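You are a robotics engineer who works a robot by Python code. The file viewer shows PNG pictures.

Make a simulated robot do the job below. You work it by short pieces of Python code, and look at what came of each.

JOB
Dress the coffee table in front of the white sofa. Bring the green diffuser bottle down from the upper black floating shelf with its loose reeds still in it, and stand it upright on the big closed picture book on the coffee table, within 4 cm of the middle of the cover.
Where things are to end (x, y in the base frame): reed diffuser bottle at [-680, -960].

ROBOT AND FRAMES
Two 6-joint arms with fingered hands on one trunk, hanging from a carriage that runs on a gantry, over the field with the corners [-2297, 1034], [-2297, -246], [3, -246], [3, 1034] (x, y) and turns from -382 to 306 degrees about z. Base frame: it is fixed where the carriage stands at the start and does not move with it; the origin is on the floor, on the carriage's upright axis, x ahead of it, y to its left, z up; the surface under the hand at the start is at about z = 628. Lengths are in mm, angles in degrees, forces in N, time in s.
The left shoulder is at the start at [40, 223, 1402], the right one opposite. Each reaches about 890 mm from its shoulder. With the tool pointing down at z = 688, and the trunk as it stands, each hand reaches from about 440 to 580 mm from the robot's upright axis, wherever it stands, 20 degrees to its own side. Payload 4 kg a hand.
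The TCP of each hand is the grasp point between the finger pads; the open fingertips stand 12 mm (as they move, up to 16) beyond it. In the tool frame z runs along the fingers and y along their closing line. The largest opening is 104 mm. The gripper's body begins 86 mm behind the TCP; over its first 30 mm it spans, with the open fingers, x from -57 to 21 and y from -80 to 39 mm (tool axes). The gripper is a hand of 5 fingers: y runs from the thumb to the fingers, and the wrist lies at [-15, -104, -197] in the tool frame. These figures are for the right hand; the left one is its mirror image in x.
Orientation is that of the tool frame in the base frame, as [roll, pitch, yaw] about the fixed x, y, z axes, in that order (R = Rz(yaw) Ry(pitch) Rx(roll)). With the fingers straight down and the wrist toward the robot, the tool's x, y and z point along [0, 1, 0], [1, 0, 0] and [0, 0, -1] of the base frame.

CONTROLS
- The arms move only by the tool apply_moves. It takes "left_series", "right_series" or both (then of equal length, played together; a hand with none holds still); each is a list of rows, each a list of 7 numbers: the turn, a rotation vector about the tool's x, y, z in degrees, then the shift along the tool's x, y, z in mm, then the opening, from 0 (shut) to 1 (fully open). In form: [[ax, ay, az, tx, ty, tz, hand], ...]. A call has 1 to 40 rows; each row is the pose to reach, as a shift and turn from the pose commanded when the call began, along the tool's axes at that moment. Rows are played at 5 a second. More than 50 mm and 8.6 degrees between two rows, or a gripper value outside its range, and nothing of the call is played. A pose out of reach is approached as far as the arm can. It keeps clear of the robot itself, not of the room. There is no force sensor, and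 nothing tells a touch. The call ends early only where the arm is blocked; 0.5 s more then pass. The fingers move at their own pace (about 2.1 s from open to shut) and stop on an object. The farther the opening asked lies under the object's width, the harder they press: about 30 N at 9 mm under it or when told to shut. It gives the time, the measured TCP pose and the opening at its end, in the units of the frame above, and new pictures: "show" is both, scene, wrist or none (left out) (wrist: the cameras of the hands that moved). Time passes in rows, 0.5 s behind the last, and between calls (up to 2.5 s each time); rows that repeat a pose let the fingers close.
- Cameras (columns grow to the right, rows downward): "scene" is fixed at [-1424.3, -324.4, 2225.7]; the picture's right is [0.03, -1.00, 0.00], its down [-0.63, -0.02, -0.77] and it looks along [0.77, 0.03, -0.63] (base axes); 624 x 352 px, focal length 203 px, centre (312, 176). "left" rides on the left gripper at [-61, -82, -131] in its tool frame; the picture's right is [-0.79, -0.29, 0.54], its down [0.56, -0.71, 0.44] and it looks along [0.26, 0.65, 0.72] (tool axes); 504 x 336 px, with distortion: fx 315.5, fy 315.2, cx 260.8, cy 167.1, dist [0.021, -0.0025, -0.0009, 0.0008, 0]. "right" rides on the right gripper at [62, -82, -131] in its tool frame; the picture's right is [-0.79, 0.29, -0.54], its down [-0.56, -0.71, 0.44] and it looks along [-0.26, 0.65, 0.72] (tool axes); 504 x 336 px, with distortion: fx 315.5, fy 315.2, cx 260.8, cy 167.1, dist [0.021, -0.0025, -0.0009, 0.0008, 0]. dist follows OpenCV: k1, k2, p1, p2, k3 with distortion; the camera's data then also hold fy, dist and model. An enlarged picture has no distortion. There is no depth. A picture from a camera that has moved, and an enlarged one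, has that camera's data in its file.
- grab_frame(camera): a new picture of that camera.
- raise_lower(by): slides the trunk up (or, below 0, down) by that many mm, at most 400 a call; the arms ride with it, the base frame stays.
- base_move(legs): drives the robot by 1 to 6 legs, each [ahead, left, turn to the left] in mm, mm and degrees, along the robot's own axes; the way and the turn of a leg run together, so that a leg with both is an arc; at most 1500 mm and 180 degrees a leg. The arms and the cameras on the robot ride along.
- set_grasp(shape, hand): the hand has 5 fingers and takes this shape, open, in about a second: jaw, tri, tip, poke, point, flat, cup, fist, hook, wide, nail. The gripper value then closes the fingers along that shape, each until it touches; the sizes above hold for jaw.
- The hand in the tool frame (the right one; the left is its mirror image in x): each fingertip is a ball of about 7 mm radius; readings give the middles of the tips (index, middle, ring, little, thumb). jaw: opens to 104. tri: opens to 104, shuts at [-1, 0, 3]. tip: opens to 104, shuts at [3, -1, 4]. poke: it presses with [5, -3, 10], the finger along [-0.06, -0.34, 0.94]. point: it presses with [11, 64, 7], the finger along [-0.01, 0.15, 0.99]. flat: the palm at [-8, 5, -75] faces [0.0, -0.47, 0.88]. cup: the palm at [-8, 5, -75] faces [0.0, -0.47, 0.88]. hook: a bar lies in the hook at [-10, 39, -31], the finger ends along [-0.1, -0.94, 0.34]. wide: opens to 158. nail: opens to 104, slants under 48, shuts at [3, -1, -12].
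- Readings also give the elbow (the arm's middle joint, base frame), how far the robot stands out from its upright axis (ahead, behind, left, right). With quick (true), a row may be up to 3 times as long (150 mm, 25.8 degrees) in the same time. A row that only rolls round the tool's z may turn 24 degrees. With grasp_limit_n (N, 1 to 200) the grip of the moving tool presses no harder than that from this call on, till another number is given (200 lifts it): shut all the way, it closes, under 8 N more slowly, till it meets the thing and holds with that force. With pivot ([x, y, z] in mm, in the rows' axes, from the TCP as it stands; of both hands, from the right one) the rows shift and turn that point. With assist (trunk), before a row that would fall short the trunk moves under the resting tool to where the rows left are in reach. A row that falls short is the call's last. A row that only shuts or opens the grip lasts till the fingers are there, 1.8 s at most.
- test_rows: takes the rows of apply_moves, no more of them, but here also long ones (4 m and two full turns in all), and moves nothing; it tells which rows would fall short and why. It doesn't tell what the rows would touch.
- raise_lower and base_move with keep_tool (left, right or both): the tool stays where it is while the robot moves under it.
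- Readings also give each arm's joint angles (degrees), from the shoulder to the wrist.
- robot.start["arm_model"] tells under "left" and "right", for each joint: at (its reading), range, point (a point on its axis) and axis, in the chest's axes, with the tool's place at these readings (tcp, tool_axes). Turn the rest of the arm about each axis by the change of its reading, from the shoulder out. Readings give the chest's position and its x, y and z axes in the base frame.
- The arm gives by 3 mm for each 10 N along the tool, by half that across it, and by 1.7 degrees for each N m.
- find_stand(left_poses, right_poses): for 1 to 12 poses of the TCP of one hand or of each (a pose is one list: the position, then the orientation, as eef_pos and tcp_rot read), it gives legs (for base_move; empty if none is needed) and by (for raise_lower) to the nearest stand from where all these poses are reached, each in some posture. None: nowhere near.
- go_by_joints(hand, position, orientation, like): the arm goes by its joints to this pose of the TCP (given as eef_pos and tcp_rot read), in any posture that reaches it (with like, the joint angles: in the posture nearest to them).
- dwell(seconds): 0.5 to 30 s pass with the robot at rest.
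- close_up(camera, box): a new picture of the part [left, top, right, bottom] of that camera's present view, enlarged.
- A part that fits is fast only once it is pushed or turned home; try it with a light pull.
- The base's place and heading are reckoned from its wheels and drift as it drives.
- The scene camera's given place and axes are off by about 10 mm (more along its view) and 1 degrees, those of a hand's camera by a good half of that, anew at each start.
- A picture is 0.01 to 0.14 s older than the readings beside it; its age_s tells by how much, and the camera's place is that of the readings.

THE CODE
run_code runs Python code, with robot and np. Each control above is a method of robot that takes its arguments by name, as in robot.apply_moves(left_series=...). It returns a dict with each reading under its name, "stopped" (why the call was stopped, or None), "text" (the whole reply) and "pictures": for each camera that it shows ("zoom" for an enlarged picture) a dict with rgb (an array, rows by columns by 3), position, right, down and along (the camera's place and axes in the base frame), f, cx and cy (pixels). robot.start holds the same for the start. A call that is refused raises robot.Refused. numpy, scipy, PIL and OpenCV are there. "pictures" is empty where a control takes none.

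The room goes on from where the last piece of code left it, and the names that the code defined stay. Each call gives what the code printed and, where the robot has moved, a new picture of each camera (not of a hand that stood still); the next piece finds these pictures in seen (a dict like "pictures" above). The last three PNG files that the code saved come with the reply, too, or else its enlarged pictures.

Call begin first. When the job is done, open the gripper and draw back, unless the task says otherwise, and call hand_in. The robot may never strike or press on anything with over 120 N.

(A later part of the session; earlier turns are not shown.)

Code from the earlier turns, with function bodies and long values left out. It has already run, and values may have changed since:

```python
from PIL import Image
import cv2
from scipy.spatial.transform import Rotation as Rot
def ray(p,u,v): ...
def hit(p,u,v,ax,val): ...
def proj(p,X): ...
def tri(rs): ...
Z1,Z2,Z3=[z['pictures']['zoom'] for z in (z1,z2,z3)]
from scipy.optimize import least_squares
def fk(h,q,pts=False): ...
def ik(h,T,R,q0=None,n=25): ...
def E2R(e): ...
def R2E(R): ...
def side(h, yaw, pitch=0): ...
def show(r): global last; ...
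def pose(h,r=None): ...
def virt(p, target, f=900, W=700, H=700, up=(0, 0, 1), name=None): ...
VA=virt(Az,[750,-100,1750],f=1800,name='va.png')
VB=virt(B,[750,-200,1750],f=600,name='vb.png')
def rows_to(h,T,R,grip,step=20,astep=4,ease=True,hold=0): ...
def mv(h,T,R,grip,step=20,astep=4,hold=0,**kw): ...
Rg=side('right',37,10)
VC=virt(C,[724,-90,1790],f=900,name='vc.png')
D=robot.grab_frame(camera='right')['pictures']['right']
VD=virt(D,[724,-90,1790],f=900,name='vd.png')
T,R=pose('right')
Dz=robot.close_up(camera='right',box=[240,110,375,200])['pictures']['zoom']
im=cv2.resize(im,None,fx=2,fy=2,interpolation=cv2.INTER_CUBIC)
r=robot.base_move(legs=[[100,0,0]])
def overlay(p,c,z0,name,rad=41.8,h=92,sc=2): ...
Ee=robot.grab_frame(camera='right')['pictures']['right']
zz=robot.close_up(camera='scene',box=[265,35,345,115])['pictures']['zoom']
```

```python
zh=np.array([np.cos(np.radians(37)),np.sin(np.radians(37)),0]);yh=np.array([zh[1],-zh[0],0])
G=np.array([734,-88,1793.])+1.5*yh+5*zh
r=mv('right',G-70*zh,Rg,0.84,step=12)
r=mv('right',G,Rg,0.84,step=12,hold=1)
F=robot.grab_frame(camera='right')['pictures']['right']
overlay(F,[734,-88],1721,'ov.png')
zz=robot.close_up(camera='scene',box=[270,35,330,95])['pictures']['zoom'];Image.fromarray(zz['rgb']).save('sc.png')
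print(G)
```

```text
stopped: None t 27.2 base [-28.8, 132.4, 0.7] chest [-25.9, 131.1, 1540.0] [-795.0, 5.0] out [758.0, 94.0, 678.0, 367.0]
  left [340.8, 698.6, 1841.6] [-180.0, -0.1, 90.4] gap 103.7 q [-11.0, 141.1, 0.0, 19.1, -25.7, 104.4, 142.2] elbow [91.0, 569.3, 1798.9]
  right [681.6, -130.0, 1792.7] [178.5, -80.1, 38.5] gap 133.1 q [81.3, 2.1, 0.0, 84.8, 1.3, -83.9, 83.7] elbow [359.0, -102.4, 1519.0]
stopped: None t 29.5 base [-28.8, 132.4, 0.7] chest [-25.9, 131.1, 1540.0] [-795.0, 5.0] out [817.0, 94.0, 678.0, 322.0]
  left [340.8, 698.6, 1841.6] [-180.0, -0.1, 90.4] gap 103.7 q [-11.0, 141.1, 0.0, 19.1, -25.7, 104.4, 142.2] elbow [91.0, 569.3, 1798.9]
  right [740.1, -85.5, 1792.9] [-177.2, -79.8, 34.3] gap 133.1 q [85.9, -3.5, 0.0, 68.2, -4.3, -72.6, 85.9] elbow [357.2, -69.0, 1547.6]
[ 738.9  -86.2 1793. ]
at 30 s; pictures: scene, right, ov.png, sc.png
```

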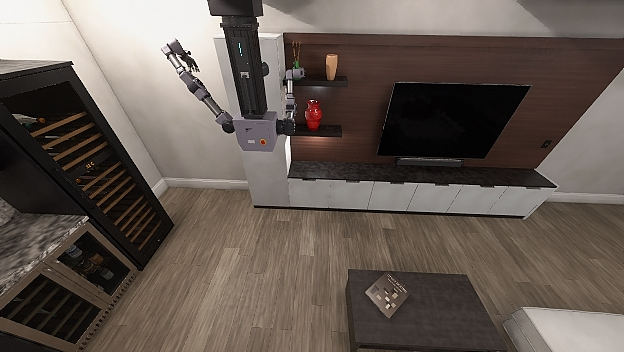

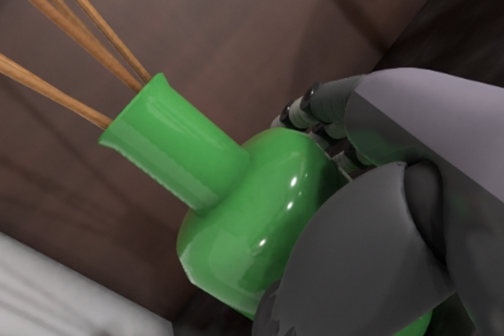

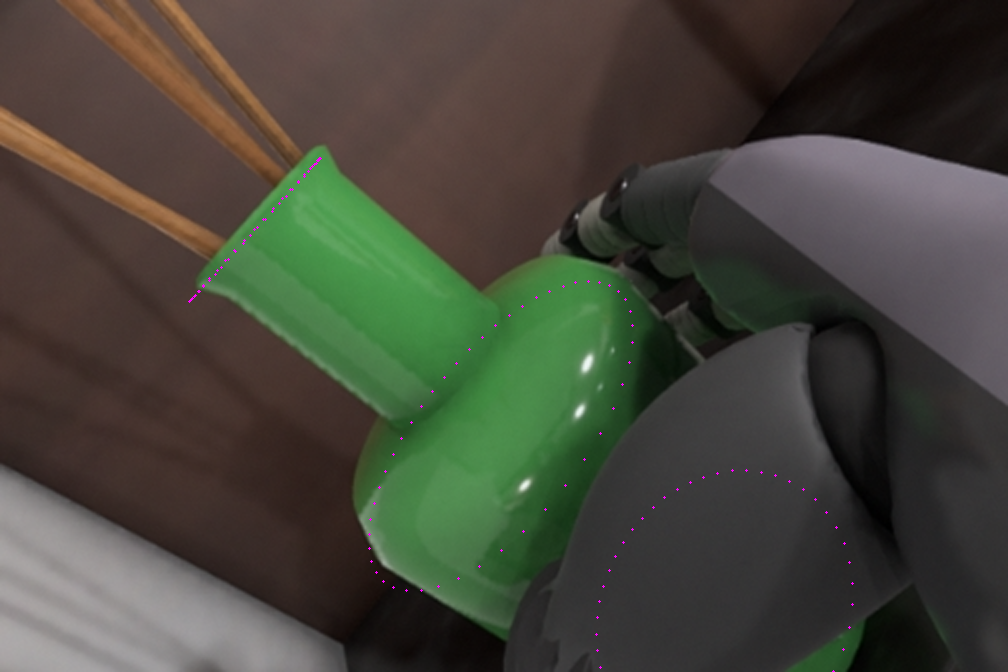

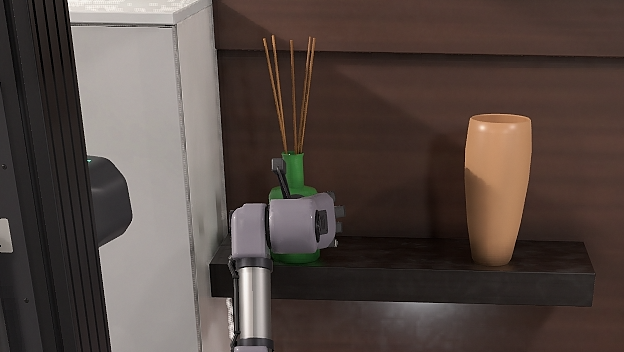

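```python
G2=G+np.array([0,-3.5,0])
r=mv('right',G2,Rg,0.84,step=5)
r=robot.apply_moves(right_series=[[0,0,0,0,0,0,float(g)] for g in (0.76,0.68,0.62,0.59,0.57,0.55,0.53,0.51,0.49,0.47,0.45,0.43,0.40,0.40,0.40)],grasp_limit_n=30);show(r);print(r['right_fingertips'])
H=robot.grab_frame(camera='right')['pictures']['right']
overlay(H,[734,-92],1721,'ov.png')
zz=robot.close_up(camera='scene',box=[270,35,330,95])['pictures']['zoom'];Image.fromarray(zz['rgb']).save('sc.png')
```

```text
stopped: None t 30.2 base [-28.8, 132.4, 0.7] chest [-25.9, 131.1, 1540.0] [-795.0, 5.0] out [815.0, 94.0, 678.0, 325.0]
  left [340.8, 698.6, 1841.6] [-180.0, -0.1, 90.4] gap 103.7 q [-11.0, 141.1, 0.0, 19.1, -25.7, 104.4, 142.2] elbow [91.0, 569.3, 1798.9]
  right [739.1, -87.0, 1794.9] [178.9, -80.0, 38.2] gap 133.1 q [85.6, -3.2, 0.0, 69.0, -4.1, -72.5, 85.3] elbow [361.1, -71.4, 1545.9]
stopped: None t 35.0 base [-28.8, 132.4, 0.7] chest [-27.5, 132.5, 1540.3] [-795.0, 5.0] out [808.0, 94.0, 678.0, 312.0]
  left [340.8, 698.6, 1841.7] [-180.0, -0.1, 90.4] gap 103.7 q [-11.0, 141.1, 0.0, 19.1, -25.7, 104.4, 142.2] elbow [91.0, 569.3, 1798.9]
  right [739.3, -86.7, 1795.0] [178.9, -79.9, 38.2] gap 83.0 q [85.7, -3.2, 0.0, 68.8, -4.2, -72.5, 85.2] elbow [355.3, -67.3, 1545.2]
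[[10.0, 46.3, 5.1], [-10.2, 46.7, 4.1], [-30.2, 47.8, -0.1], [-52.6, 45.1, -14.0], [0.1, -43.0, 3.5]]
at 35 s; pictures: scene, right, ov.png, sc.png
```

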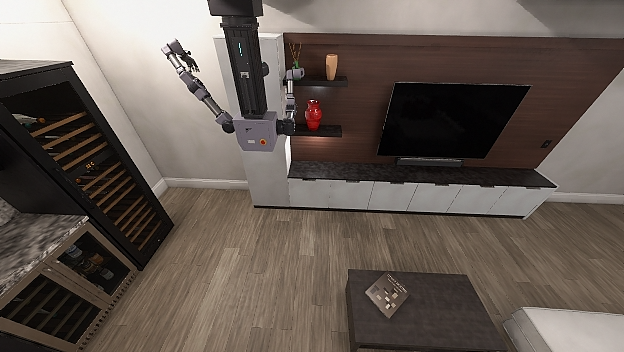

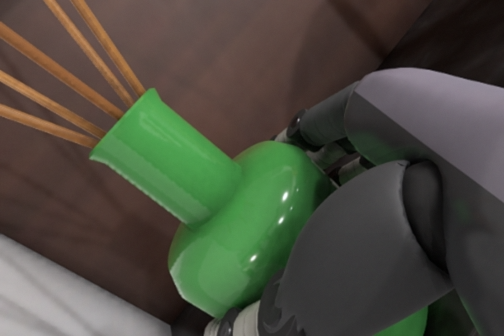

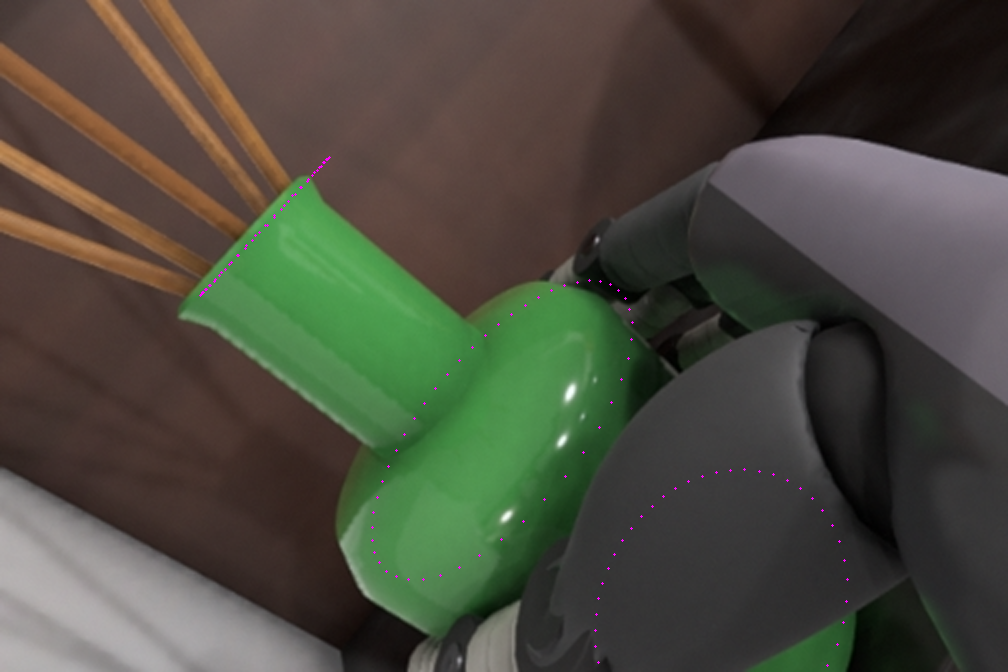

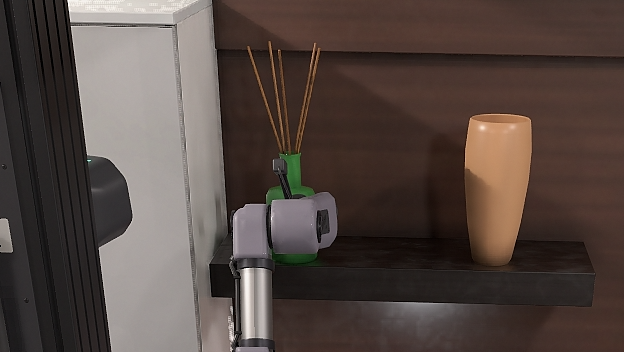

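```python
Tg,Rgm=pose('right')
r=mv('right',Tg+[0,0,25],None,0.40,step=6,hold=1);print(r['right_fingertips'])
I=robot.grab_frame(camera='right')['pictures']['right']
Image.fromarray(np.hstack([H['rgb'],I['rgb']])).save('cmp.png')
zz=robot.close_up(camera='scene',box=[270,35,330,95])['pictures']['zoom'];Image.fromarray(zz['rgb']).save('sc.png')
```

```text
stopped: None t 37.0 base [-28.8, 132.4, 0.7] chest [-27.7, 132.6, 1540.3] [-795.0, 5.0] out [808.0, 94.0, 678.0, 314.0]
  left [340.7, 698.6, 1841.6] [-180.0, -0.1, 90.4] gap 103.7 q [-11.0, 141.1, 0.0, 19.0, -25.7, 104.5, 142.2] elbow [91.0, 569.3, 1798.9]
  right [739.4, -89.3, 1818.8] [178.9, -80.0, 38.2] gap 83.5 q [89.8, -2.9, 0.0, 64.6, -3.8, -72.3, 85.4] elbow [357.5, -73.3, 1570.5]
[[10.8, 46.5, 4.1], [-10.2, 46.7, 4.1], [-30.2, 47.8, -0.1], [-52.6, 45.1, -14.0], [0.1, -43.0, 3.5]]
at 37 s; pictures: scene, right, cmp.png, sc.png
```

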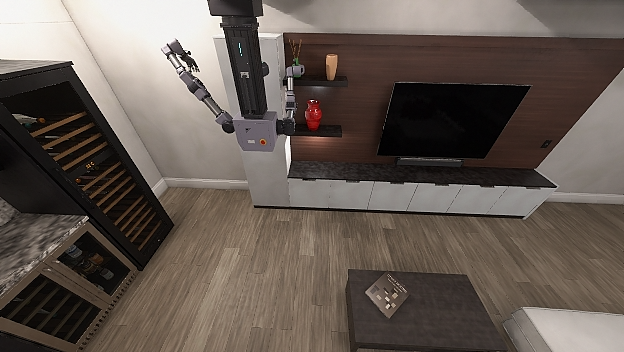

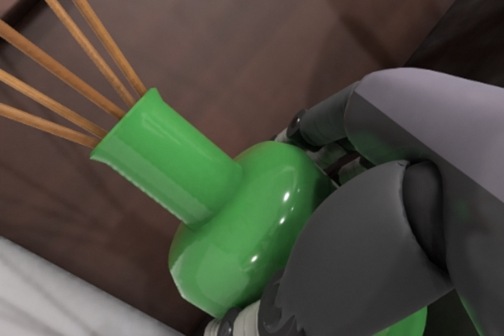

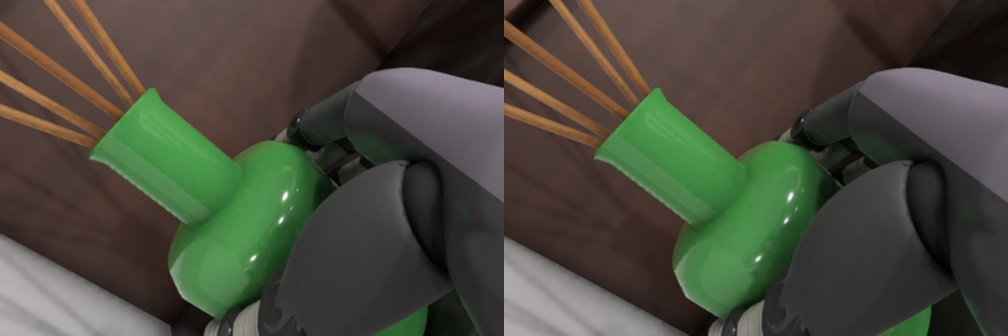

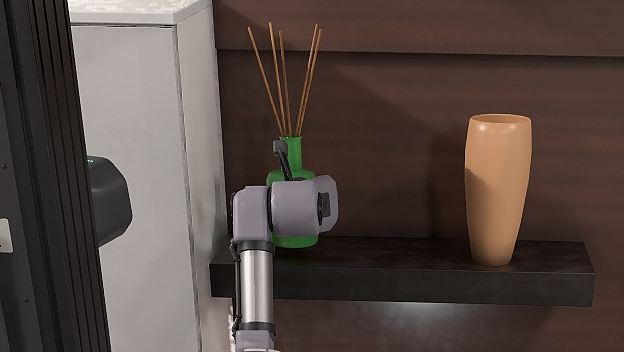

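```python
T,R=pose('right')
r=mv('right',T+[-50,-15,0],None,0.40,step=10)
r=robot.base_move(legs=[[-200,0,0]]);show(r)
r=robot.base_move(legs=[[-400,0,0]]);show(r)
zz=robot.close_up(camera='scene',box=[200,0,380,140])['pictures']['zoom'];Image.fromarray(zz['rgb']).save('sc.png')
```

```text
stopped: None t 39.4 base [-28.8, 132.4, 0.7] chest [-27.7, 132.6, 1540.3] [-795.0, 5.0] out [757.0, 94.0, 678.0, 328.0]
  left [340.7, 698.7, 1841.6] [-180.0, -0.1, 90.4] gap 103.7 q [-11.0, 141.1, 0.0, 19.1, -25.7, 104.4, 142.2] elbow [91.0, 569.3, 1798.9]
  right [687.8, -104.9, 1817.3] [178.9, -79.9, 38.2] gap 83.6 q [85.8, -1.4, 0.0, 79.3, -2.2, -83.1, 84.2] elbow [358.8, -81.1, 1549.3]
stopped: None t 41.7 base [-233.4, 130.8, 0.7] chest [-234.6, 129.3, 1542.0] [-795.0, 5.0] out [757.0, 94.0, 678.0, 328.0]
  left [131.7, 697.8, 1840.4] [179.9, -0.1, 90.6] gap 103.7 q [-11.0, 141.1, 0.0, 19.1, -25.7, 104.4, 142.2] elbow [-118.1, 568.3, 1798.9]
  right [481.8, -103.4, 1818.8] [178.9, -80.0, 38.4] gap 84.1 q [85.8, -1.4, 0.0, 79.3, -2.2, -83.0, 84.2] elbow [153.9, -79.1, 1547.9]
stopped: None t 44.9 base [-639.1, 129.3, 0.7] chest [-639.5, 127.0, 1541.5] [-795.0, 5.0] out [757.0, 94.0, 678.0, 328.0]
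  left [-271.9, 692.6, 1841.8] [180.0, -0.1, 90.3] gap 103.7 q [-11.0, 141.1, 0.0, 19.1, -25.7, 104.4, 142.2] elbow [-521.2, 564.9, 1797.7]
  right [75.4, -108.9, 1819.3] [179.0, -80.0, 38.1] gap 84.1 q [85.8, -1.4, 0.0, 79.3, -2.2, -83.0, 84.2] elbow [-250.3, -83.0, 1547.5]
at 45 s; pictures: scene, right, left, sc.png
```

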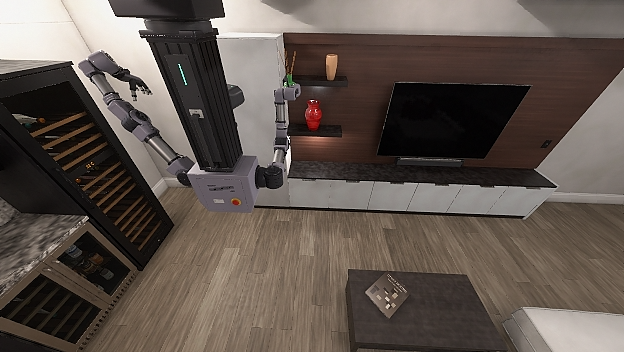

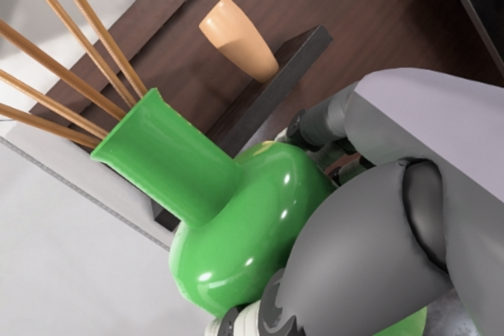

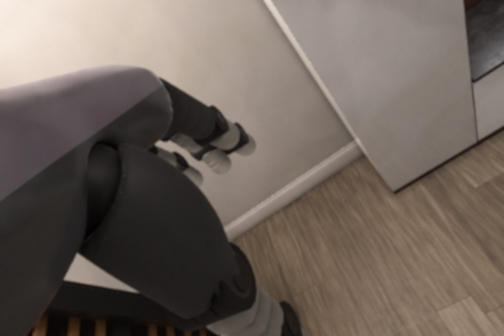

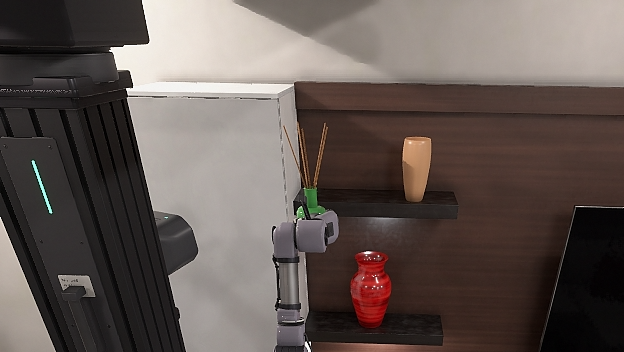

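```python
r=robot.raise_lower(by=-350);show(r)
r=robot.base_move(legs=[[0,0,-45]]);show(r)
r=robot.base_move(legs=[[0,0,-45]]);show(r)
```

```text
stopped: None t 49.8 base [-639.2, 129.3, 0.7] chest [-639.8, 126.0, 1189.8] [-445.0, 355.0] out [756.0, 94.0, 678.0, 329.0]
  left [-270.9, 690.8, 1492.0] [180.0, -0.1, 90.3] gap 103.7 q [-11.0, 141.2, 0.0, 18.9, -25.7, 104.6, 142.2] elbow [-521.2, 567.3, 1450.7]
  right [74.7, -110.5, 1469.6] [179.0, -80.0, 38.1] gap 83.6 q [86.0, -1.4, 0.0, 79.2, -2.1, -83.1, 84.2] elbow [-253.3, -86.4, 1197.3]
stopped: None t 52.8 base [-635.3, 128.0, -43.4] chest [-639.7, 126.1, 1189.7] [-444.0, 356.0] out [756.0, 94.0, 678.0, 329.0]
  left [18.4, 279.3, 1492.0] [179.9, -0.1, 46.4] gap 103.7 q [-11.5, 141.3, 0.0, 18.2, -25.4, 104.9, 142.0] elbow [-248.2, 361.3, 1448.6]
  right [-290.1, -540.0, 1468.9] [178.7, -79.9, -5.7] gap 84.1 q [86.0, -1.4, 0.0, 79.2, -2.1, -83.1, 84.2] elbow [-509.5, -294.7, 1196.4]
stopped: None t 55.9 base [-640.5, 125.5, -88.7] chest [-639.5, 126.1, 1189.7] [-444.0, 356.0] out [756.0, 94.0, 678.0, 329.0]
  left [-68.3, -232.8, 1491.3] [179.9, -0.1, 1.2] gap 103.7 q [-11.5, 141.2, 0.0, 18.2, -25.4, 104.8, 142.0] elbow [-200.1, 12.7, 1448.8]
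  right [-865.7, -591.1, 1469.1] [179.5, -80.0, -51.6] gap 83.9 q [86.0, -1.4, 0.0, 79.2, -2.1, -83.1, 84.2] elbow [-846.1, -263.0, 1195.8]
at 56 s; pictures: scene, right, left
```

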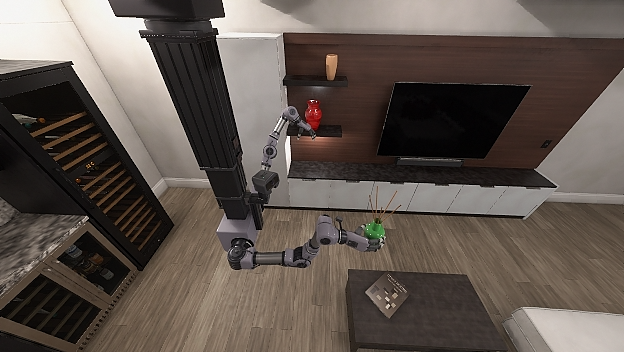

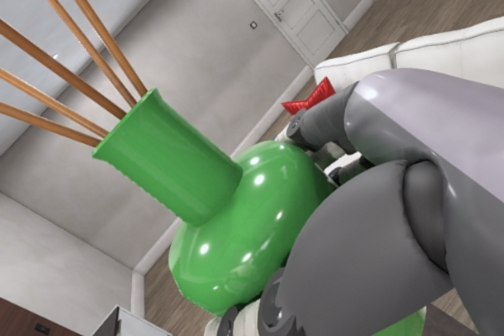

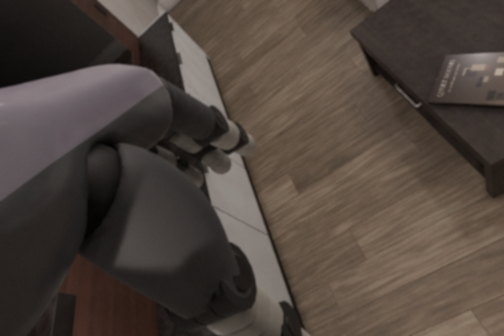

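```python
L0=seen['left']
for T in ([770,-223,-250],[800,-223,-250],[740,-223,-250],[800,-223,-200]):
    s=ik('right',np.array(T,float),side('right',37,10),q0=[30,-3,0,70,-4,-30,85])
    for q in s: print(T,q.round(),fk('right',q,True)[2][[3,5,6]].round().tolist())
for yaw,pit in ((-93,10),(-80,10),(-70,10),(-80,30),(-70,40)):
  for T in ([580,50,-280],[580,100,-200]):
    s=ik('left',np.array(T,float),side('left',yaw,pit),n=10)
    for q in s: print(yaw,pit,T,q.round(),fk('left',q,True)[2][[3,5]].round().tolist())
zz=robot.close_up(camera='scene',box=[330,175,420,255])['pictures']['zoom'];Image.fromarray(zz['rgb']).save('sc.png')
```

```text
[770, -223, -250] [ 31.  -3.   0.  73.  -7. -22.  88.] [[243.0, -203.0, -279.0], [550.0, -258.0, -231.0], [604.0, -259.0, -238.0]]
[800, -223, -250] [ 37.  -3.   0.  63.  -9. -17.  90.] [[270.0, -205.0, -257.0], [580.0, -258.0, -231.0], [634.0, -259.0, -238.0]]
[740, -223, -250] [ 26.  -4.   0.  82.  -6. -25.  86.] [[216.0, -200.0, -296.0], [520.0, -258.0, -231.0], [574.0, -259.0, -238.0]]
[800, -223, -200] [ 38.  -3.   0.  70.  -6. -26.  87.] [[277.0, -203.0, -251.0], [580.0, -258.0, -181.0], [634.0, -259.0, -188.0]]
-93 10 [580, 50, -280] [ 17.   1.   0.  99.  66. -64.  29.] [[171.0, 226.0, -320.0], [486.0, 252.0, -260.0]]
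-93 10 [580, 100, -200] [ 21.  10.   0. 107.  70. -67.  42.] [[190.0, 282.0, -306.0], [486.0, 302.0, -180.0]]
-93 10 [580, 100, -200] [  23.   14.    0.   83.  -95.   62. -163.] [[198.0, 307.0, -296.0], [486.0, 302.0, -181.0]]
-80 10 [580, 50, -280] [ 11.  -7.   0. 107.  50. -56.  35.] [[132.0, 184.0, -331.0], [443.0, 226.0, -260.0]]
-80 10 [580, 50, -280] [  12.    3.    0.   86. -106.   45. -167.] [[141.0, 243.0, -330.0], [443.0, 226.0, -261.0]]
-80 10 [580, 100, -200] [ 15.   3.   0. 116.  51. -62.  50.] [[158.0, 240.0, -324.0], [443.0, 276.0, -180.0]]
-80 10 [580, 100, -200] [  16.   14.    0.   94. -107.   50. -150.] [[163.0, 306.0, -312.0], [443.0, 276.0, -181.0]]
-70 10 [580, 50, -280] [  6. -14.   0. 111.  37. -51.  38.] [[107.0, 139.0, -328.0], [415.0, 199.0, -260.0]]
-70 10 [580, 50, -280] [   7.    1.    0.   92. -117.   37. -158.] [[114.0, 228.0, -337.0], [414.0, 199.0, -261.0]]
-70 10 [580, 100, -200] [ 11.  -6.   0. 120.  36. -59.  53.] [[138.0, 189.0, -330.0], [414.0, 249.0, -180.0]]
-70 10 [580, 100, -200] [  12.   13.    0.  102. -121.   43. -137.] [[141.0, 300.0, -321.0], [415.0, 249.0, -181.0]]
-80 30 [580, 50, -280] [ 15. -14.   0. 110.  26. -73.  34.] [[158.0, 140.0, -314.0], [446.0, 207.0, -194.0]]
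-80 30 [580, 50, -280] [  16.    5.    0.   96. -133.   59. -151.] [[165.0, 254.0, -321.0], [446.0, 208.0, -194.0]]
-80 30 [580, 100, -200] [ 22.  -4.   0. 118.  32. -82.  45.] [[198.0, 198.0, -307.0], [446.0, 257.0, -114.0]]
-80 30 [580, 100, -200] [  23.   16.    0.  101. -127.   67. -141.] [[197.0, 316.0, -293.0], [446.0, 258.0, -114.0]]
-70 40 [580, 50, -280] [  16.   -0.    0.  106. -156.   67. -140.] [[162.0, 223.0, -323.0], [427.0, 165.0, -165.0]]
-70 40 [580, 100, -200] [ 24. -17.   0. 119.   7. -89.  40.] [[202.0, 121.0, -288.0], [427.0, 215.0, -85.0]]
-70 40 [580, 100, -200] [  24.   11.    0.  111. -148.   78. -131.] [[207.0, 290.0, -295.0], [427.0, 215.0, -85.0]]
at 56 s; pictures: sc.png
```

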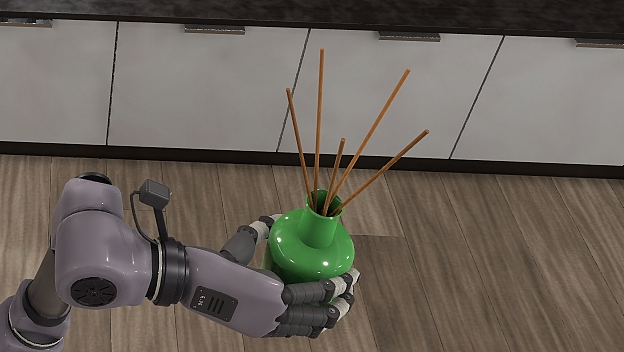

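```python
def chest(r=None):
    r=r or last
    return np.array(r['chest position'],float),Rot.from_euler('z',r['robot x, y, heading'][2],degrees=True).as_matrix()
c,Rc=chest()
TL=np.array([600,200,-150.]);RL=side('left',-80,35)
s=ik('left',TL,RL,q0=[25,5,0,115,35,-85,50]);print(s)
r=robot.go_by_joints(hand='left',position=list(c+Rc@TL),orientation=list(R2E(Rc@RL)),like=list(s[0]));show(r)
L1=robot.grab_frame(camera='left')['pictures']['left'];Image.fromarray(L1['rgb']).save('l1.png')
c,Rc=chest();d=Rc.T@(np.array([-457,-190,0])-c)
r=robot.base_move(legs=[[float(d[0]),float(d[1]),float(-90-last['robot x, y, heading'][2])]]);show(r)
```

```text
[array([ 30.6,  17.7,   0. , 114.6,  48.4, -83.6,  52.4])]
Traceback (most recent call last):
  File "code18", line 8, in <module>
    r=robot.go_by_joints(hand='left',position=list(c+Rc@TL),orientation=list(R2E(Rc@RL)),like=list(s[0]));show(r)
Refused: it found no way there; nothing moved
at 56 s; pictures: scene
```

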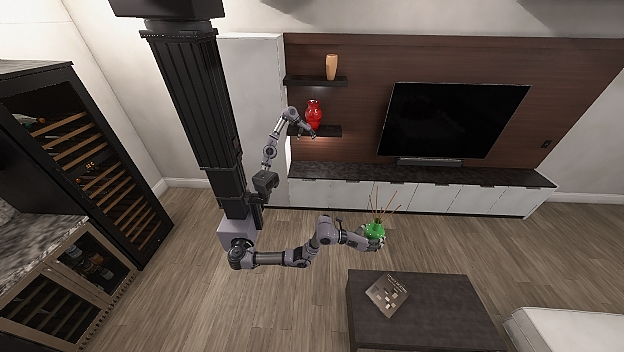

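```python
q0=np.array(last['left_joint angles']);q1=s[0]
for k in np.linspace(0,1,9):
    q=q0+(q1-q0)*k;T_,R_,P=fk('left',q,True);print(k,q.round(),'tcp',T_.round(),'elbow',P[3].round(),'wrist',P[5].round())
```

```text
0.0 [-12. 141.   0.  18. -25. 105. 142.] tcp [372. 564. 301.] elbow [123. 439. 257.] wrist [267. 579. 498.]
0.125 [ -6. 126.   0.  30. -16.  81. 131.] tcp [424. 649. 244.] elbow [ 92. 502. 197.] wrist [258. 689. 388.]
0.25 [ -1. 110.   0.  42.  -7.  58. 120.] tcp [473. 708. 188.] elbow [ 72. 546. 119.] wrist [266. 753. 259.]
0.375 [  4.  95.   0.  54.   2.  34. 108.] tcp [516. 748. 120.] elbow [ 68. 566.  32.] wrist [293. 767. 128.]
0.5 [10. 79.  0. 66. 12. 11. 97.] tcp [560. 754.  29.] elbow [ 80. 561. -57.] wrist [337. 733.  17.]
0.625 [ 15.  64.   0.  78.  21. -13.  86.] tcp [609. 698. -76.] elbow [ 108.  532. -138.] wrist [389. 660. -61.]
0.75 [ 20.  49.   0.  90.  30. -37.  75.] tcp [ 652.  565. -157.] elbow [ 146.  481. -204.] wrist [437. 561. -96.]
0.875 [ 25.  33.   0. 103.  39. -60.  64.] tcp [ 656.  380. -182.] elbow [ 191.  411. -248.] wrist [466. 452. -89.]
1.0 [ 31.  18.   0. 115.  48. -84.  52.] tcp [ 600.  200. -150.] elbow [ 233.  328. -267.] wrist [468. 349. -49.]
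at 56 s; pictures: none, as the robot has not moved
```

```python
c,Rc=chest()
for k in (0.22,0.44,0.7,1.0):
    q=q0+(q1-q0)*k;T_,R_=fk('left',q);U,_,Vt=np.linalg.svd(R_);R_=U@Vt
    r=robot.go_by_joints(hand='left',position=list(c+Rc@T_),orientation=list(R2E(Rc@R_)),like=list(q));show(r)
    if r['stopped']: break
L1=robot.grab_frame(camera='left')['pictures']['left']
```

```text
Traceback (most recent call last):
  File "code20", line 5, in <module>
    r=robot.go_by_joints(hand='left',position=list(c+Rc@T_),orientation=list(R2E(Rc@R_)),like=list(q));show(r)
Refused: it found no way there; nothing moved
at 56 s; pictures: scene
```

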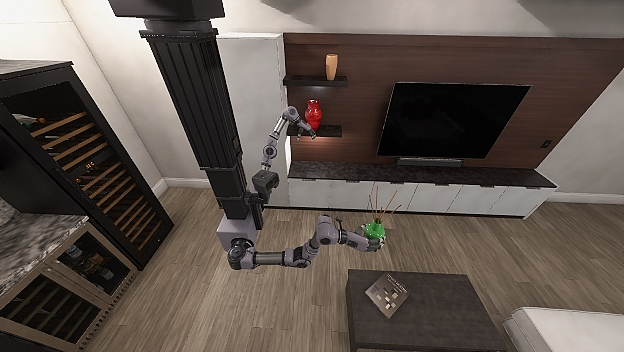

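```python
def jrows(h,qa,qb,n,grip):
    Ta,Ra=fk(h,qa);out=[]
    for k in np.arange(1,n+1)/n:
        T_,R_=fk(h,qa+(qb-qa)*k)
        out.append([*map(float,Rot.from_matrix(Ra.T@R_).as_rotvec(degrees=True)),*map(float,Ra.T@(T_-Ta)),float(grip)])
    return out
rw=jrows('left',q0,q0+(q1-q0)*0.44,16,1);print(np.array(rw))
t=robot.test_rows(left_series=rw);print(t['text'])
```

```text
[[ -4.5  -0.6   2.2  21.5  11.3  12.6   1. ]
 [ -9.1  -1.2   3.9  41.2  22.9  25.3   1. ]
 [-13.9  -2.    5.3  59.3  34.4  37.8   1. ]
 [-18.7  -2.7   6.2  76.   46.   50.3   1. ]
 [-23.6  -3.6   6.7  91.4  57.4  62.6   1. ]
 [-28.4  -4.5   6.7 105.7  68.5  74.8   1. ]
 [-33.2  -5.4   6.2 118.9  79.4  87.    1. ]
 [-37.8  -6.5   5.3 131.3  89.9  99.3   1. ]
 [-42.2  -7.6   3.9 142.8 100.1 111.9   1. ]
 [-46.4  -8.8   2.1 153.5 109.9 125.1   1. ]
 [-50.2 -10.1  -0.2 163.3 119.5 139.    1. ]
 [-53.7 -11.6  -2.8 172.2 128.8 153.8   1. ]
 [-56.7 -13.1  -5.8 179.9 138.  169.7   1. ]
 [-59.3 -14.7  -9.  186.1 147.1 186.9   1. ]
 [-61.3 -16.5 -12.5 190.7 156.3 205.3   1. ]
 [-62.8 -18.4 -16.1 193.3 165.8 225.    1. ]]
every row is in reach
left fingertips at the last pose, as now bent (base frame): [[141.0, -424.0, 1318.0], [160.0, -423.0, 1310.0], [180.0, -418.0, 1304.0], [202.0, -398.0, 1299.0], [106.0, -373.0, 1218.0]]
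at 56 s; pictures: scene
```

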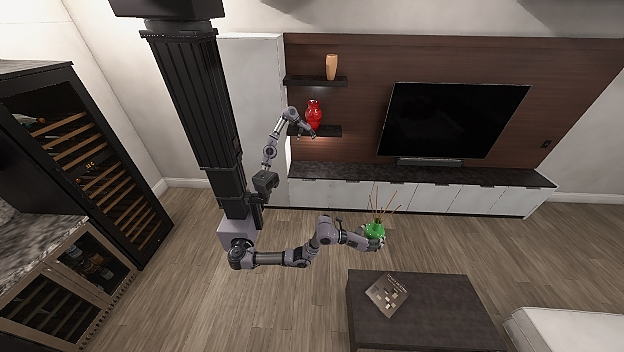

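```python
r=robot.apply_moves(left_series=rw);show(r)
qa=np.array(r['left_joint angles'])
rw2=jrows('left',qa,q1,26,1)
a=np.array(rw2);print(np.linalg.norm(np.diff(a[:,3:6],axis=0),axis=1).max())
t=robot.test_rows(left_series=rw2);print(t['text'])
```

```text
stopped: None t 59.8 base [-640.4, 125.5, -88.7] chest [-639.4, 126.1, 1189.7] [-444.0, 356.0] out [756.0, 94.0, 840.0, 329.0]
  left [129.8, -394.1, 1265.9] [117.3, 22.8, 5.0] gap 103.7 q [7.1, 86.8, 0.0, 60.2, 6.2, 22.5, 103.3] elbow [-71.7, 64.9, 1174.5]
  right [-865.6, -591.1, 1469.0] [179.5, -80.0, -51.6] gap 83.9 q [86.0, -1.4, 0.0, 79.2, -2.1, -83.1, 84.2] elbow [-846.1, -263.0, 1195.8]
33.735027760258674
every row is in reach
left fingertips at the last pose, as now bent (base frame): [[-424.0, -531.0, 1050.0], [-413.0, -530.0, 1032.0], [-398.0, -527.0, 1017.0], [-371.0, -517.0, 1008.0], [-440.0, -415.0, 1041.0]]
at 60 s; pictures: scene, left
```

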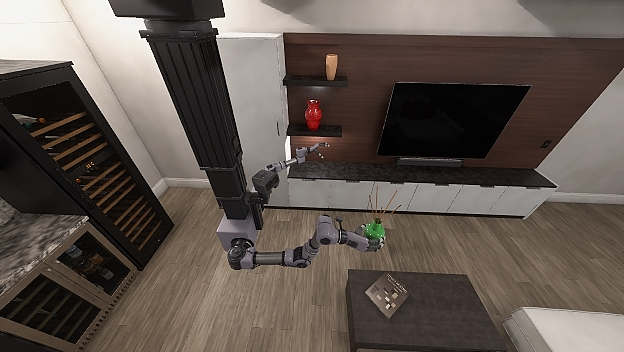

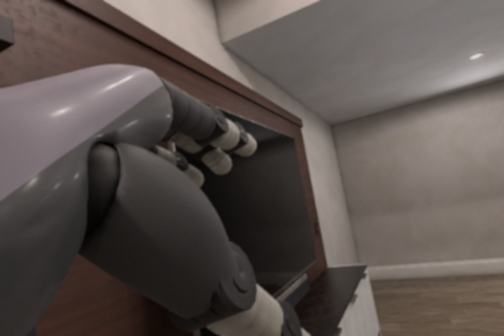

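```python
r=robot.apply_moves(left_series=rw2);show(r)
L1=robot.grab_frame(camera='left')['pictures']['left'];Image.fromarray(L1['rgb']).save('l1.png')
if not r['stopped']:
    c,Rc=chest();d=Rc.T@(np.array([-457,-190,0])-c)
    r=robot.base_move(legs=[[float(d[0]),float(d[1]),float(-90-last['robot x, y, heading'][2])]]);show(r)
```

```text
stopped: None t 65.5 base [-640.5, 125.5, -88.7] chest [-640.2, 126.3, 1192.4] [-444.0, 356.0] out [756.0, 94.0, 398.0, 329.0]
  left [-428.1, -472.8, 1042.8] [179.7, 54.9, 11.1] gap 103.7 q [31.0, 17.1, 0.0, 113.9, 47.8, -83.6, 51.8] elbow [-310.4, -102.2, 926.1]
  right [-865.7, -591.3, 1469.1] [179.5, -80.0, -51.6] gap 83.6 q [85.7, -1.4, 0.0, 79.5, -2.2, -83.1, 84.2] elbow [-846.1, -263.0, 1195.8]
stopped: None t 68.4 base [-460.9, -181.3, -90.4] chest [-460.7, -181.7, 1192.1] [-446.0, 354.0] out [756.0, 94.0, 399.0, 329.0]
  left [-263.2, -786.7, 1043.1] [179.8, 54.9, 9.8] gap 103.7 q [31.0, 17.3, 0.0, 113.7, 47.9, -83.5, 51.8] elbow [-139.8, -417.9, 925.0]
  right [-704.4, -893.4, 1468.7] [179.1, -79.9, -52.6] gap 83.6 q [85.7, -1.4, 0.0, 79.5, -2.1, -83.1, 84.2] elbow [-676.1, -566.5, 1198.0]
at 68 s; pictures: scene, right, left, l1.png
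```

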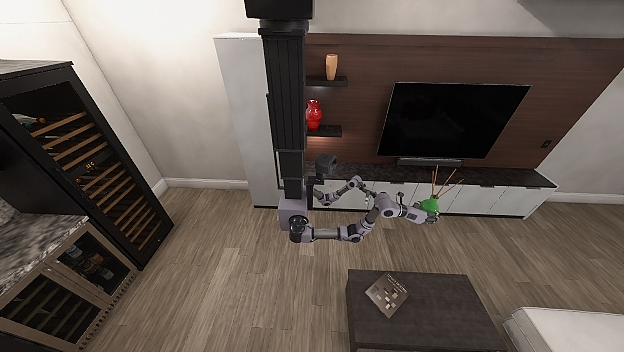

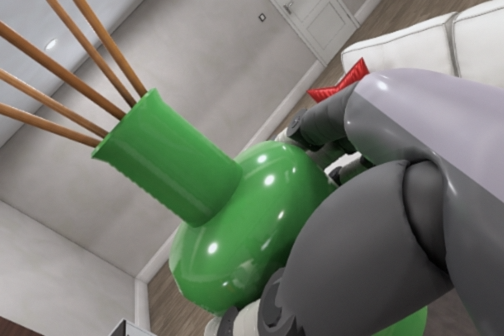

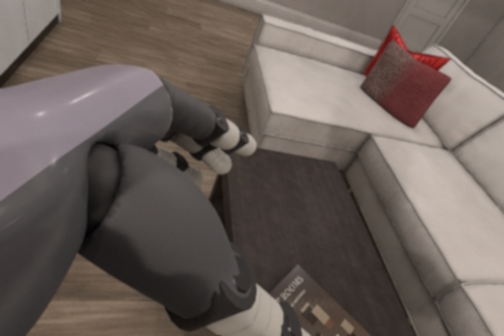

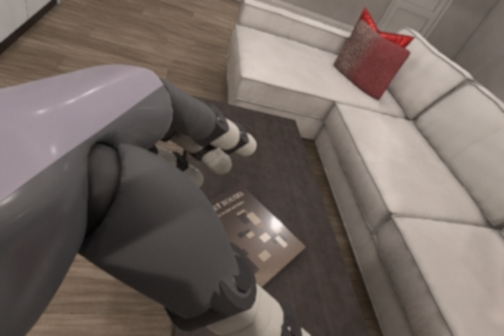

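```python
r=robot.raise_lower(by=-280);show(r)
def aim_left(cam,target,yaw_off=0,uv=(360,200)):
    # tool pose (index up) such that target falls on pixel uv of the left camera
    p=L1;T_,R_=poseL1
    cp=R_.T@(p['position']-T_);dt=R_.T@ray(p,*uv)[1]
    d=np.array(target,float)-cam;d/=np.linalg.norm(d)
    s=least_squares(lambda x:side('left',*x)@dt-d,[-170,30]);R=side('left',*s.x)
    return np.array(cam)-R@cp,R,s.x
L1=robot.grab_frame(camera='left')['pictures']['left'];poseL1=pose('left')
c,Rc=chest()
for cam in ([-250,-800,850],[-330,-650,800],[-300,-850,700],[-280,-800,560]):
    T_,R_,x=aim_left(np.array(cam,float),[-680,-960,420])
    s=ik('left',Rc.T@(T_-c),Rc.T@R_,q0=last['left_joint angles']);print(cam,T_,x,s)
```

```text
stopped: None t 72.4 base [-460.9, -181.4, -90.4] chest [-461.4, -181.8, 913.1] [-166.0, 634.0] out [756.0, 94.0, 399.0, 329.0]
  left [-262.8, -786.8, 762.6] [179.6, 54.9, 9.7] gap 103.7 q [31.0, 17.4, 0.0, 113.7, 48.0, -83.4, 51.9] elbow [-134.1, -417.2, 647.2]
  right [-704.2, -892.5, 1189.2] [179.1, -79.9, -52.6] gap 83.5 q [85.6, -1.4, 0.0, 79.6, -2.1, -83.1, 84.2] elbow [-678.6, -564.7, 917.8]
[-250, -800, 850] [-321.1 -863.   712. ] [-198.3   45.9] [array([ 52.9,   6.2,   0. ,  71.6,  51.5, -91.1,  10.9])]
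[-330, -650, 800] [-381.6 -737.5  666.8] [-174.5   40.9] [array([ 19.7, -11.3,   0. , 118. ,  22.9, -89.1,  32.6])]
[-300, -850, 700] [-392.2 -906.6  572.1] [-197.9   36.2] []
[-280, -800, 560] [-399.2 -868.4  464.2] [-186.9   16. ] []
at 72 s; pictures: scene, right, left
```

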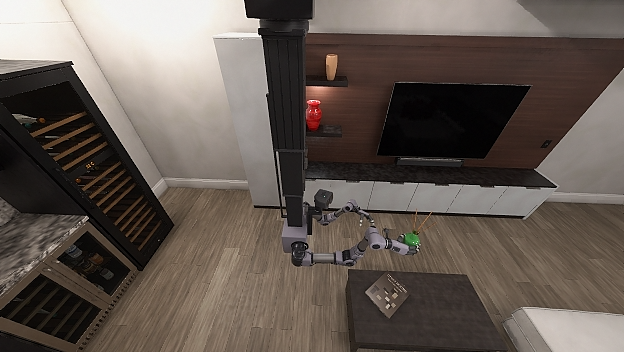

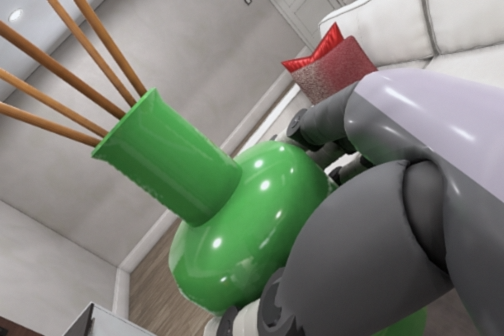

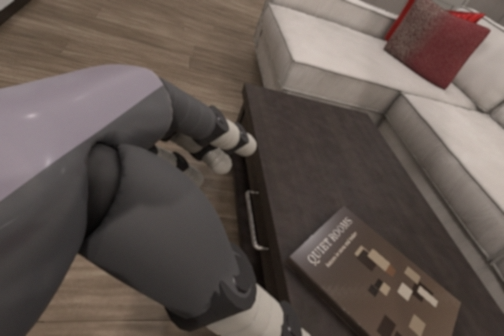

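```python
LV=[]
for i,cam in enumerate(([-250,-830,850],[-360,-650,830])):
    T_,R_,x=aim_left(np.array(cam,float),[-680,-960,420])
    r=mv('left',T_,R_,1,step=30,astep=6,hold=1)
    p=robot.close_up(camera='left',box=[235,110,504,290])['pictures']['zoom'];LV.append(p)
    Image.fromarray(cv2.resize(p['rgb'],None,fx=2,fy=2,interpolation=cv2.INTER_CUBIC)).save(f'lv{i}.png');print(p['rgb'].shape)
```

```text
stopped: None t 74.9 base [-460.9, -181.3, -90.4] chest [-461.4, -181.8, 913.1] [-166.0, 634.0] out [791.0, 94.0, 366.0, 329.0]
  left [-322.7, -887.8, 711.0] [-179.8, 43.4, -22.2] gap 103.7 q [61.6, 5.2, 0.0, 54.7, 51.7, -89.2, 1.4] elbow [-208.5, -537.3, 777.9]
  right [-704.1, -892.5, 1188.8] [179.1, -79.9, -52.6] gap 83.5 q [85.6, -1.4, 0.0, 79.6, -2.1, -83.1, 84.2] elbow [-678.6, -564.7, 917.8]
(332, 504, 3)
stopped: None t 77.2 base [-460.9, -181.4, -90.4] chest [-461.5, -181.7, 913.1] [-166.0, 634.0] out [756.0, 94.0, 291.0, 329.0]
  left [-392.3, -752.4, 694.5] [179.7, 44.5, 2.5] gap 103.7 q [26.9, -14.6, 0.0, 114.4, 18.2, -95.3, 29.2] elbow [-324.5, -399.6, 627.6]
  right [-704.3, -892.5, 1188.8] [179.1, -79.9, -52.6] gap 83.2 q [85.6, -1.4, 0.0, 79.7, -2.1, -83.1, 84.2] elbow [-678.6, -564.7, 917.8]
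(332, 504, 3)
at 77 s; pictures: scene, left, lv0.png, lv1.png
```

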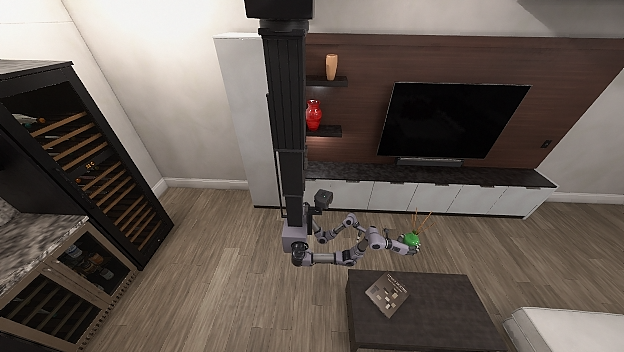

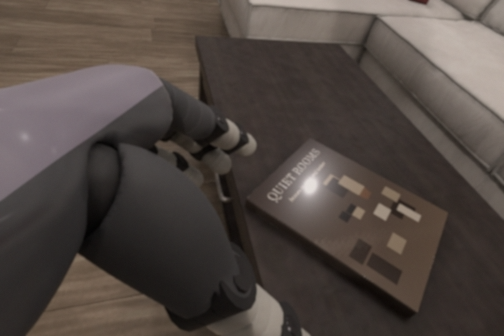

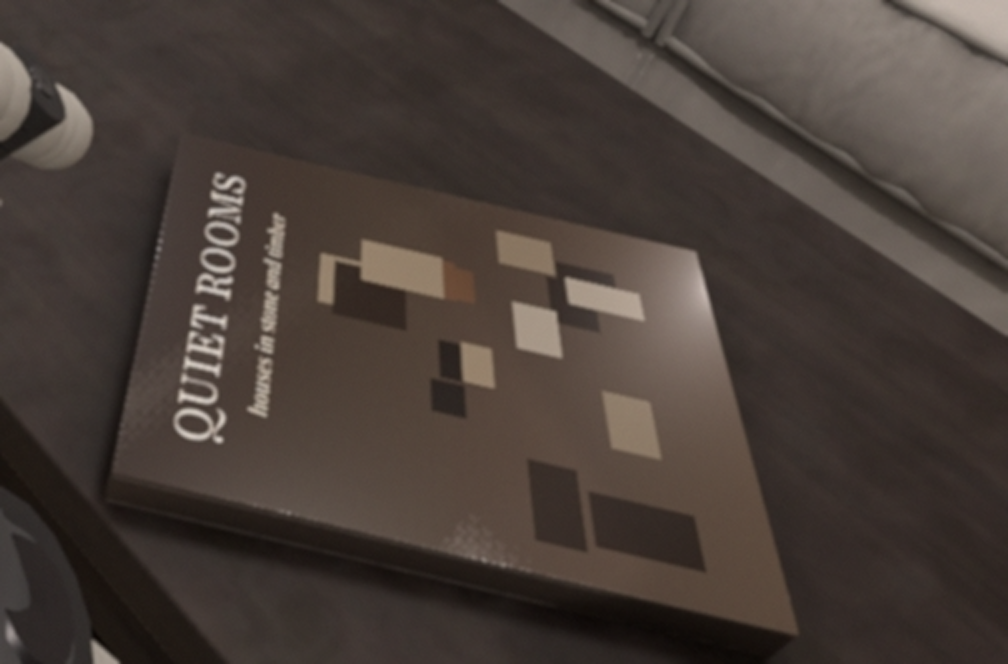

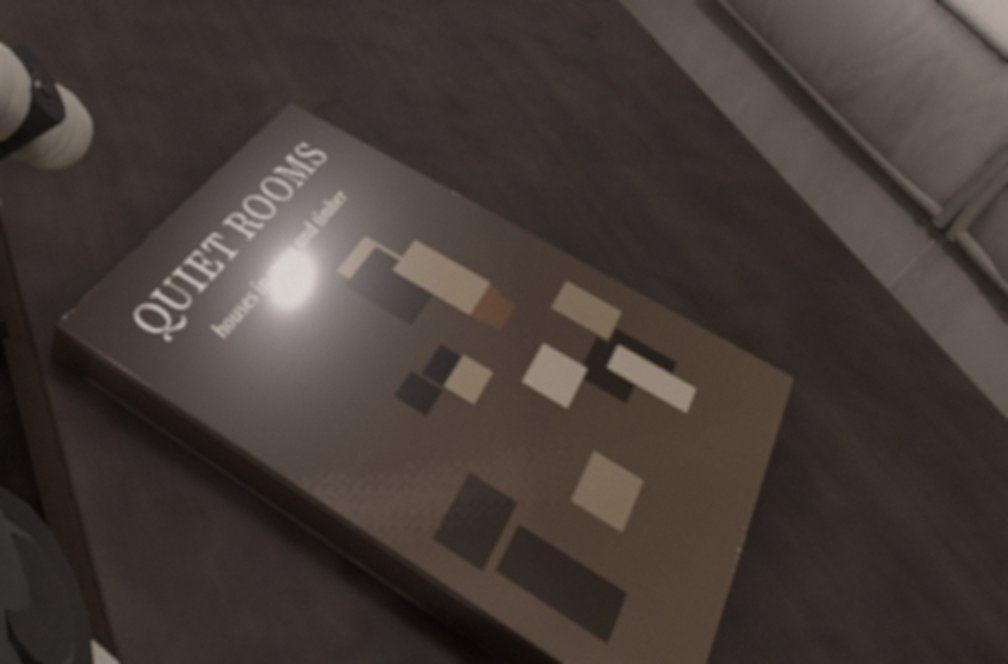

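```python
pairs={'TR':((184,134),(293,103)),'TL':((108,474),(57,324)),'BR':((696,251),(794,378)),
'white':((538,330),(555,375.5)),'tan':((632,425),(607,490)),'tan2':((525,253),(586,310)),'dk':((557,505),(474,521)),'dk2':((647,531),(561,583)),'sm':((478,365),(468,379)),'long':((402,269),(441,277))}
def h2(uv): return ((uv[0]+.5)/2-.5,(uv[1]+.5)/2-.5)
PT={}
for k,(a,b) in pairs.items():
    X,e=tri([ray(LV[0],*h2(a)),ray(LV[1],*h2(b))]);PT[k]=X;print(k,X,e)
zb=np.mean([v[2] for v in PT.values()]);print(zb)
cs=[hit(LV[0],*h2(uv),2,zb) for uv in ((184,134),(108,474),(796,636),(696,251))]
print(cs,np.mean(cs,0),[np.linalg.norm(cs[i]-cs[i-1]).round() for i in range(4)])
cs=[hit(Z2,*uv,2,zb) for uv in [(322,68),(430,168),(329,277),(224,163)]]
print('scene',np.mean(cs,0),[np.linalg.norm(cs[i]-cs[i-1]).round() for i in range(4)])
```

```text
TR [ -661.5 -1158.    407.9] [0.4, 0.4]
TL [ -480.5 -1006.9   403.8] [0.1, 0.1]
BR [-865.2 -926.7  404.6] [0.7, 0.7]
white [-724.5 -943.6  407.5] [0.8, 0.8]
tan [-714.4 -878.5  407.8] [0.8, 0.8]
tan2 [-767.6 -982.8  406.5] [0.7, 0.7]
dk [-641.5 -874.   407.5] [1.2, 1.2]
dk2 [-667.7 -840.5  406.5] [1.2, 1.2]
sm [-675.9 -947.3  407.9] [0.9, 0.9]
long [ -693.9 -1013.7   406.9] [0.8, 0.8]
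406.7031103277622
[array([ -663.2, -1159.2,   406.7]), array([ -479.1, -1005.8,   406.7]), array([-680.6, -771.2,  406.7]), array([-863.5, -926.5,  406.7])] [-671.6 -965.7  406.7] [np.float64(307.0), np.float64(240.0), np.float64(309.0), np.float64(240.0)]
scene [-707.9 -933.3  406.7] [np.float64(298.0), np.float64(241.0), np.float64(298.0), np.float64(234.0)]
at 77 s; pictures: none, as the robot has not moved
```

```python
T_,R_,x=aim_left(np.array([-220,-820,720.]),[-675,-963,600],uv=(350,200));print(T_,x)
c,Rc=chest();print(ik('left',Rc.T@(T_-c),Rc.T@R_,q0=[40,5,0,90,50,-80,20]))
r=mv('left',T_,R_,1,step=30,astep=6,hold=1)
Rp=side('right',37-90,10)
zp=np.array([np.cos(np.radians(-53)),np.sin(np.radians(-53)),0]);yp=np.array([zp[1],-zp[0],0])
P=np.array([-675,-963,0.])+7*zp
rw=rows_to('right',P+[0,0,790],Rp,0.40,step=20);print(len(rw))
t=robot.test_rows(right_series=rw);print(t['text'])
```

```text
[-353.4 -876.8  636. ] [-191.5   10.1]
[array([ 48.9,   9.1,   0. ,  47.2,  85.2, -71.1,   3.5])]
stopped: None t 79.9 base [-460.9, -181.4, -90.4] chest [-461.3, -181.9, 913.1] [-166.0, 634.0] out [779.0, 94.0, 376.0, 329.0]
  left [-354.6, -879.2, 634.2] [179.7, 80.0, -11.9] gap 103.7 q [50.4, 8.7, 0.0, 43.9, 85.6, -71.2, 1.6] elbow [-186.0, -501.0, 719.3]
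  right [-704.1, -892.7, 1188.9] [179.1, -79.9, -52.6] gap 83.5 q [85.6, -1.4, 0.0, 79.7, -2.1, -83.1, 84.2] elbow [-678.6, -564.7, 917.8]
32
every row is in reach
right fingertips at the last pose, as now bent (base frame): [[-705.0, -1004.0, 799.0], [-708.0, -1001.0, 780.0], [-712.0, -995.0, 761.0], [-721.0, -979.0, 741.0], [-636.0, -948.0, 790.0]]
at 80 s; pictures: scene, left
```

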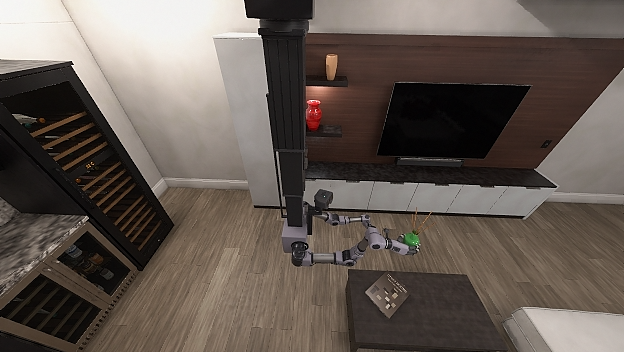

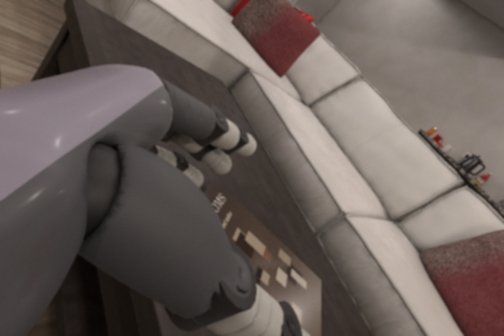

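```python
r=robot.apply_moves(right_series=rw);show(r)
r=robot.raise_lower(by=-155);show(r)
T,R=pose('right')
p=robot.grab_frame(camera='left')['pictures']['left']
V1=virt(p,[-675,-963,T[2]-40],f=700,name='v1.png');print(p['position'])
zz=robot.close_up(camera='scene',box=[320,230,450,330])['pictures']['zoom'];Image.fromarray(zz['rgb']).save('sc.png')
```

```text
stopped: None t 86.8 base [-460.9, -181.4, -90.4] chest [-461.4, -181.8, 913.1] [-166.0, 634.0] out [833.0, 94.0, 376.0, 296.0]
  left [-354.4, -878.9, 634.2] [179.7, 80.0, -11.9] gap 103.7 q [50.3, 8.7, 0.0, 44.1, 85.6, -71.2, 1.8] elbow [-187.6, -503.2, 719.4]
  right [-671.8, -972.1, 790.2] [178.5, -80.1, -51.4] gap 83.6 q [41.2, -5.5, 0.0, 79.4, -7.1, -38.5, 85.7] elbow [-652.0, -472.1, 674.3]
stopped: None t 89.2 base [-460.9, -181.4, -90.4] chest [-461.5, -182.7, 758.2] [-11.0, 789.0] out [833.0, 94.0, 376.0, 296.0]
  left [-353.9, -879.6, 479.4] [179.7, 80.0, -11.9] gap 103.7 q [50.2, 8.7, 0.0, 44.6, 85.4, -71.2, 2.2] elbow [-187.8, -501.9, 562.5]
  right [-671.5, -972.5, 636.5] [178.5, -80.1, -51.4] gap 82.7 q [41.4, -5.6, 0.0, 79.3, -7.1, -38.6, 85.7] elbow [-652.2, -472.3, 520.2]
[-221.6 -821.   563.7]
at 89 s; pictures: scene, right, left, v1.png, sc.png
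```

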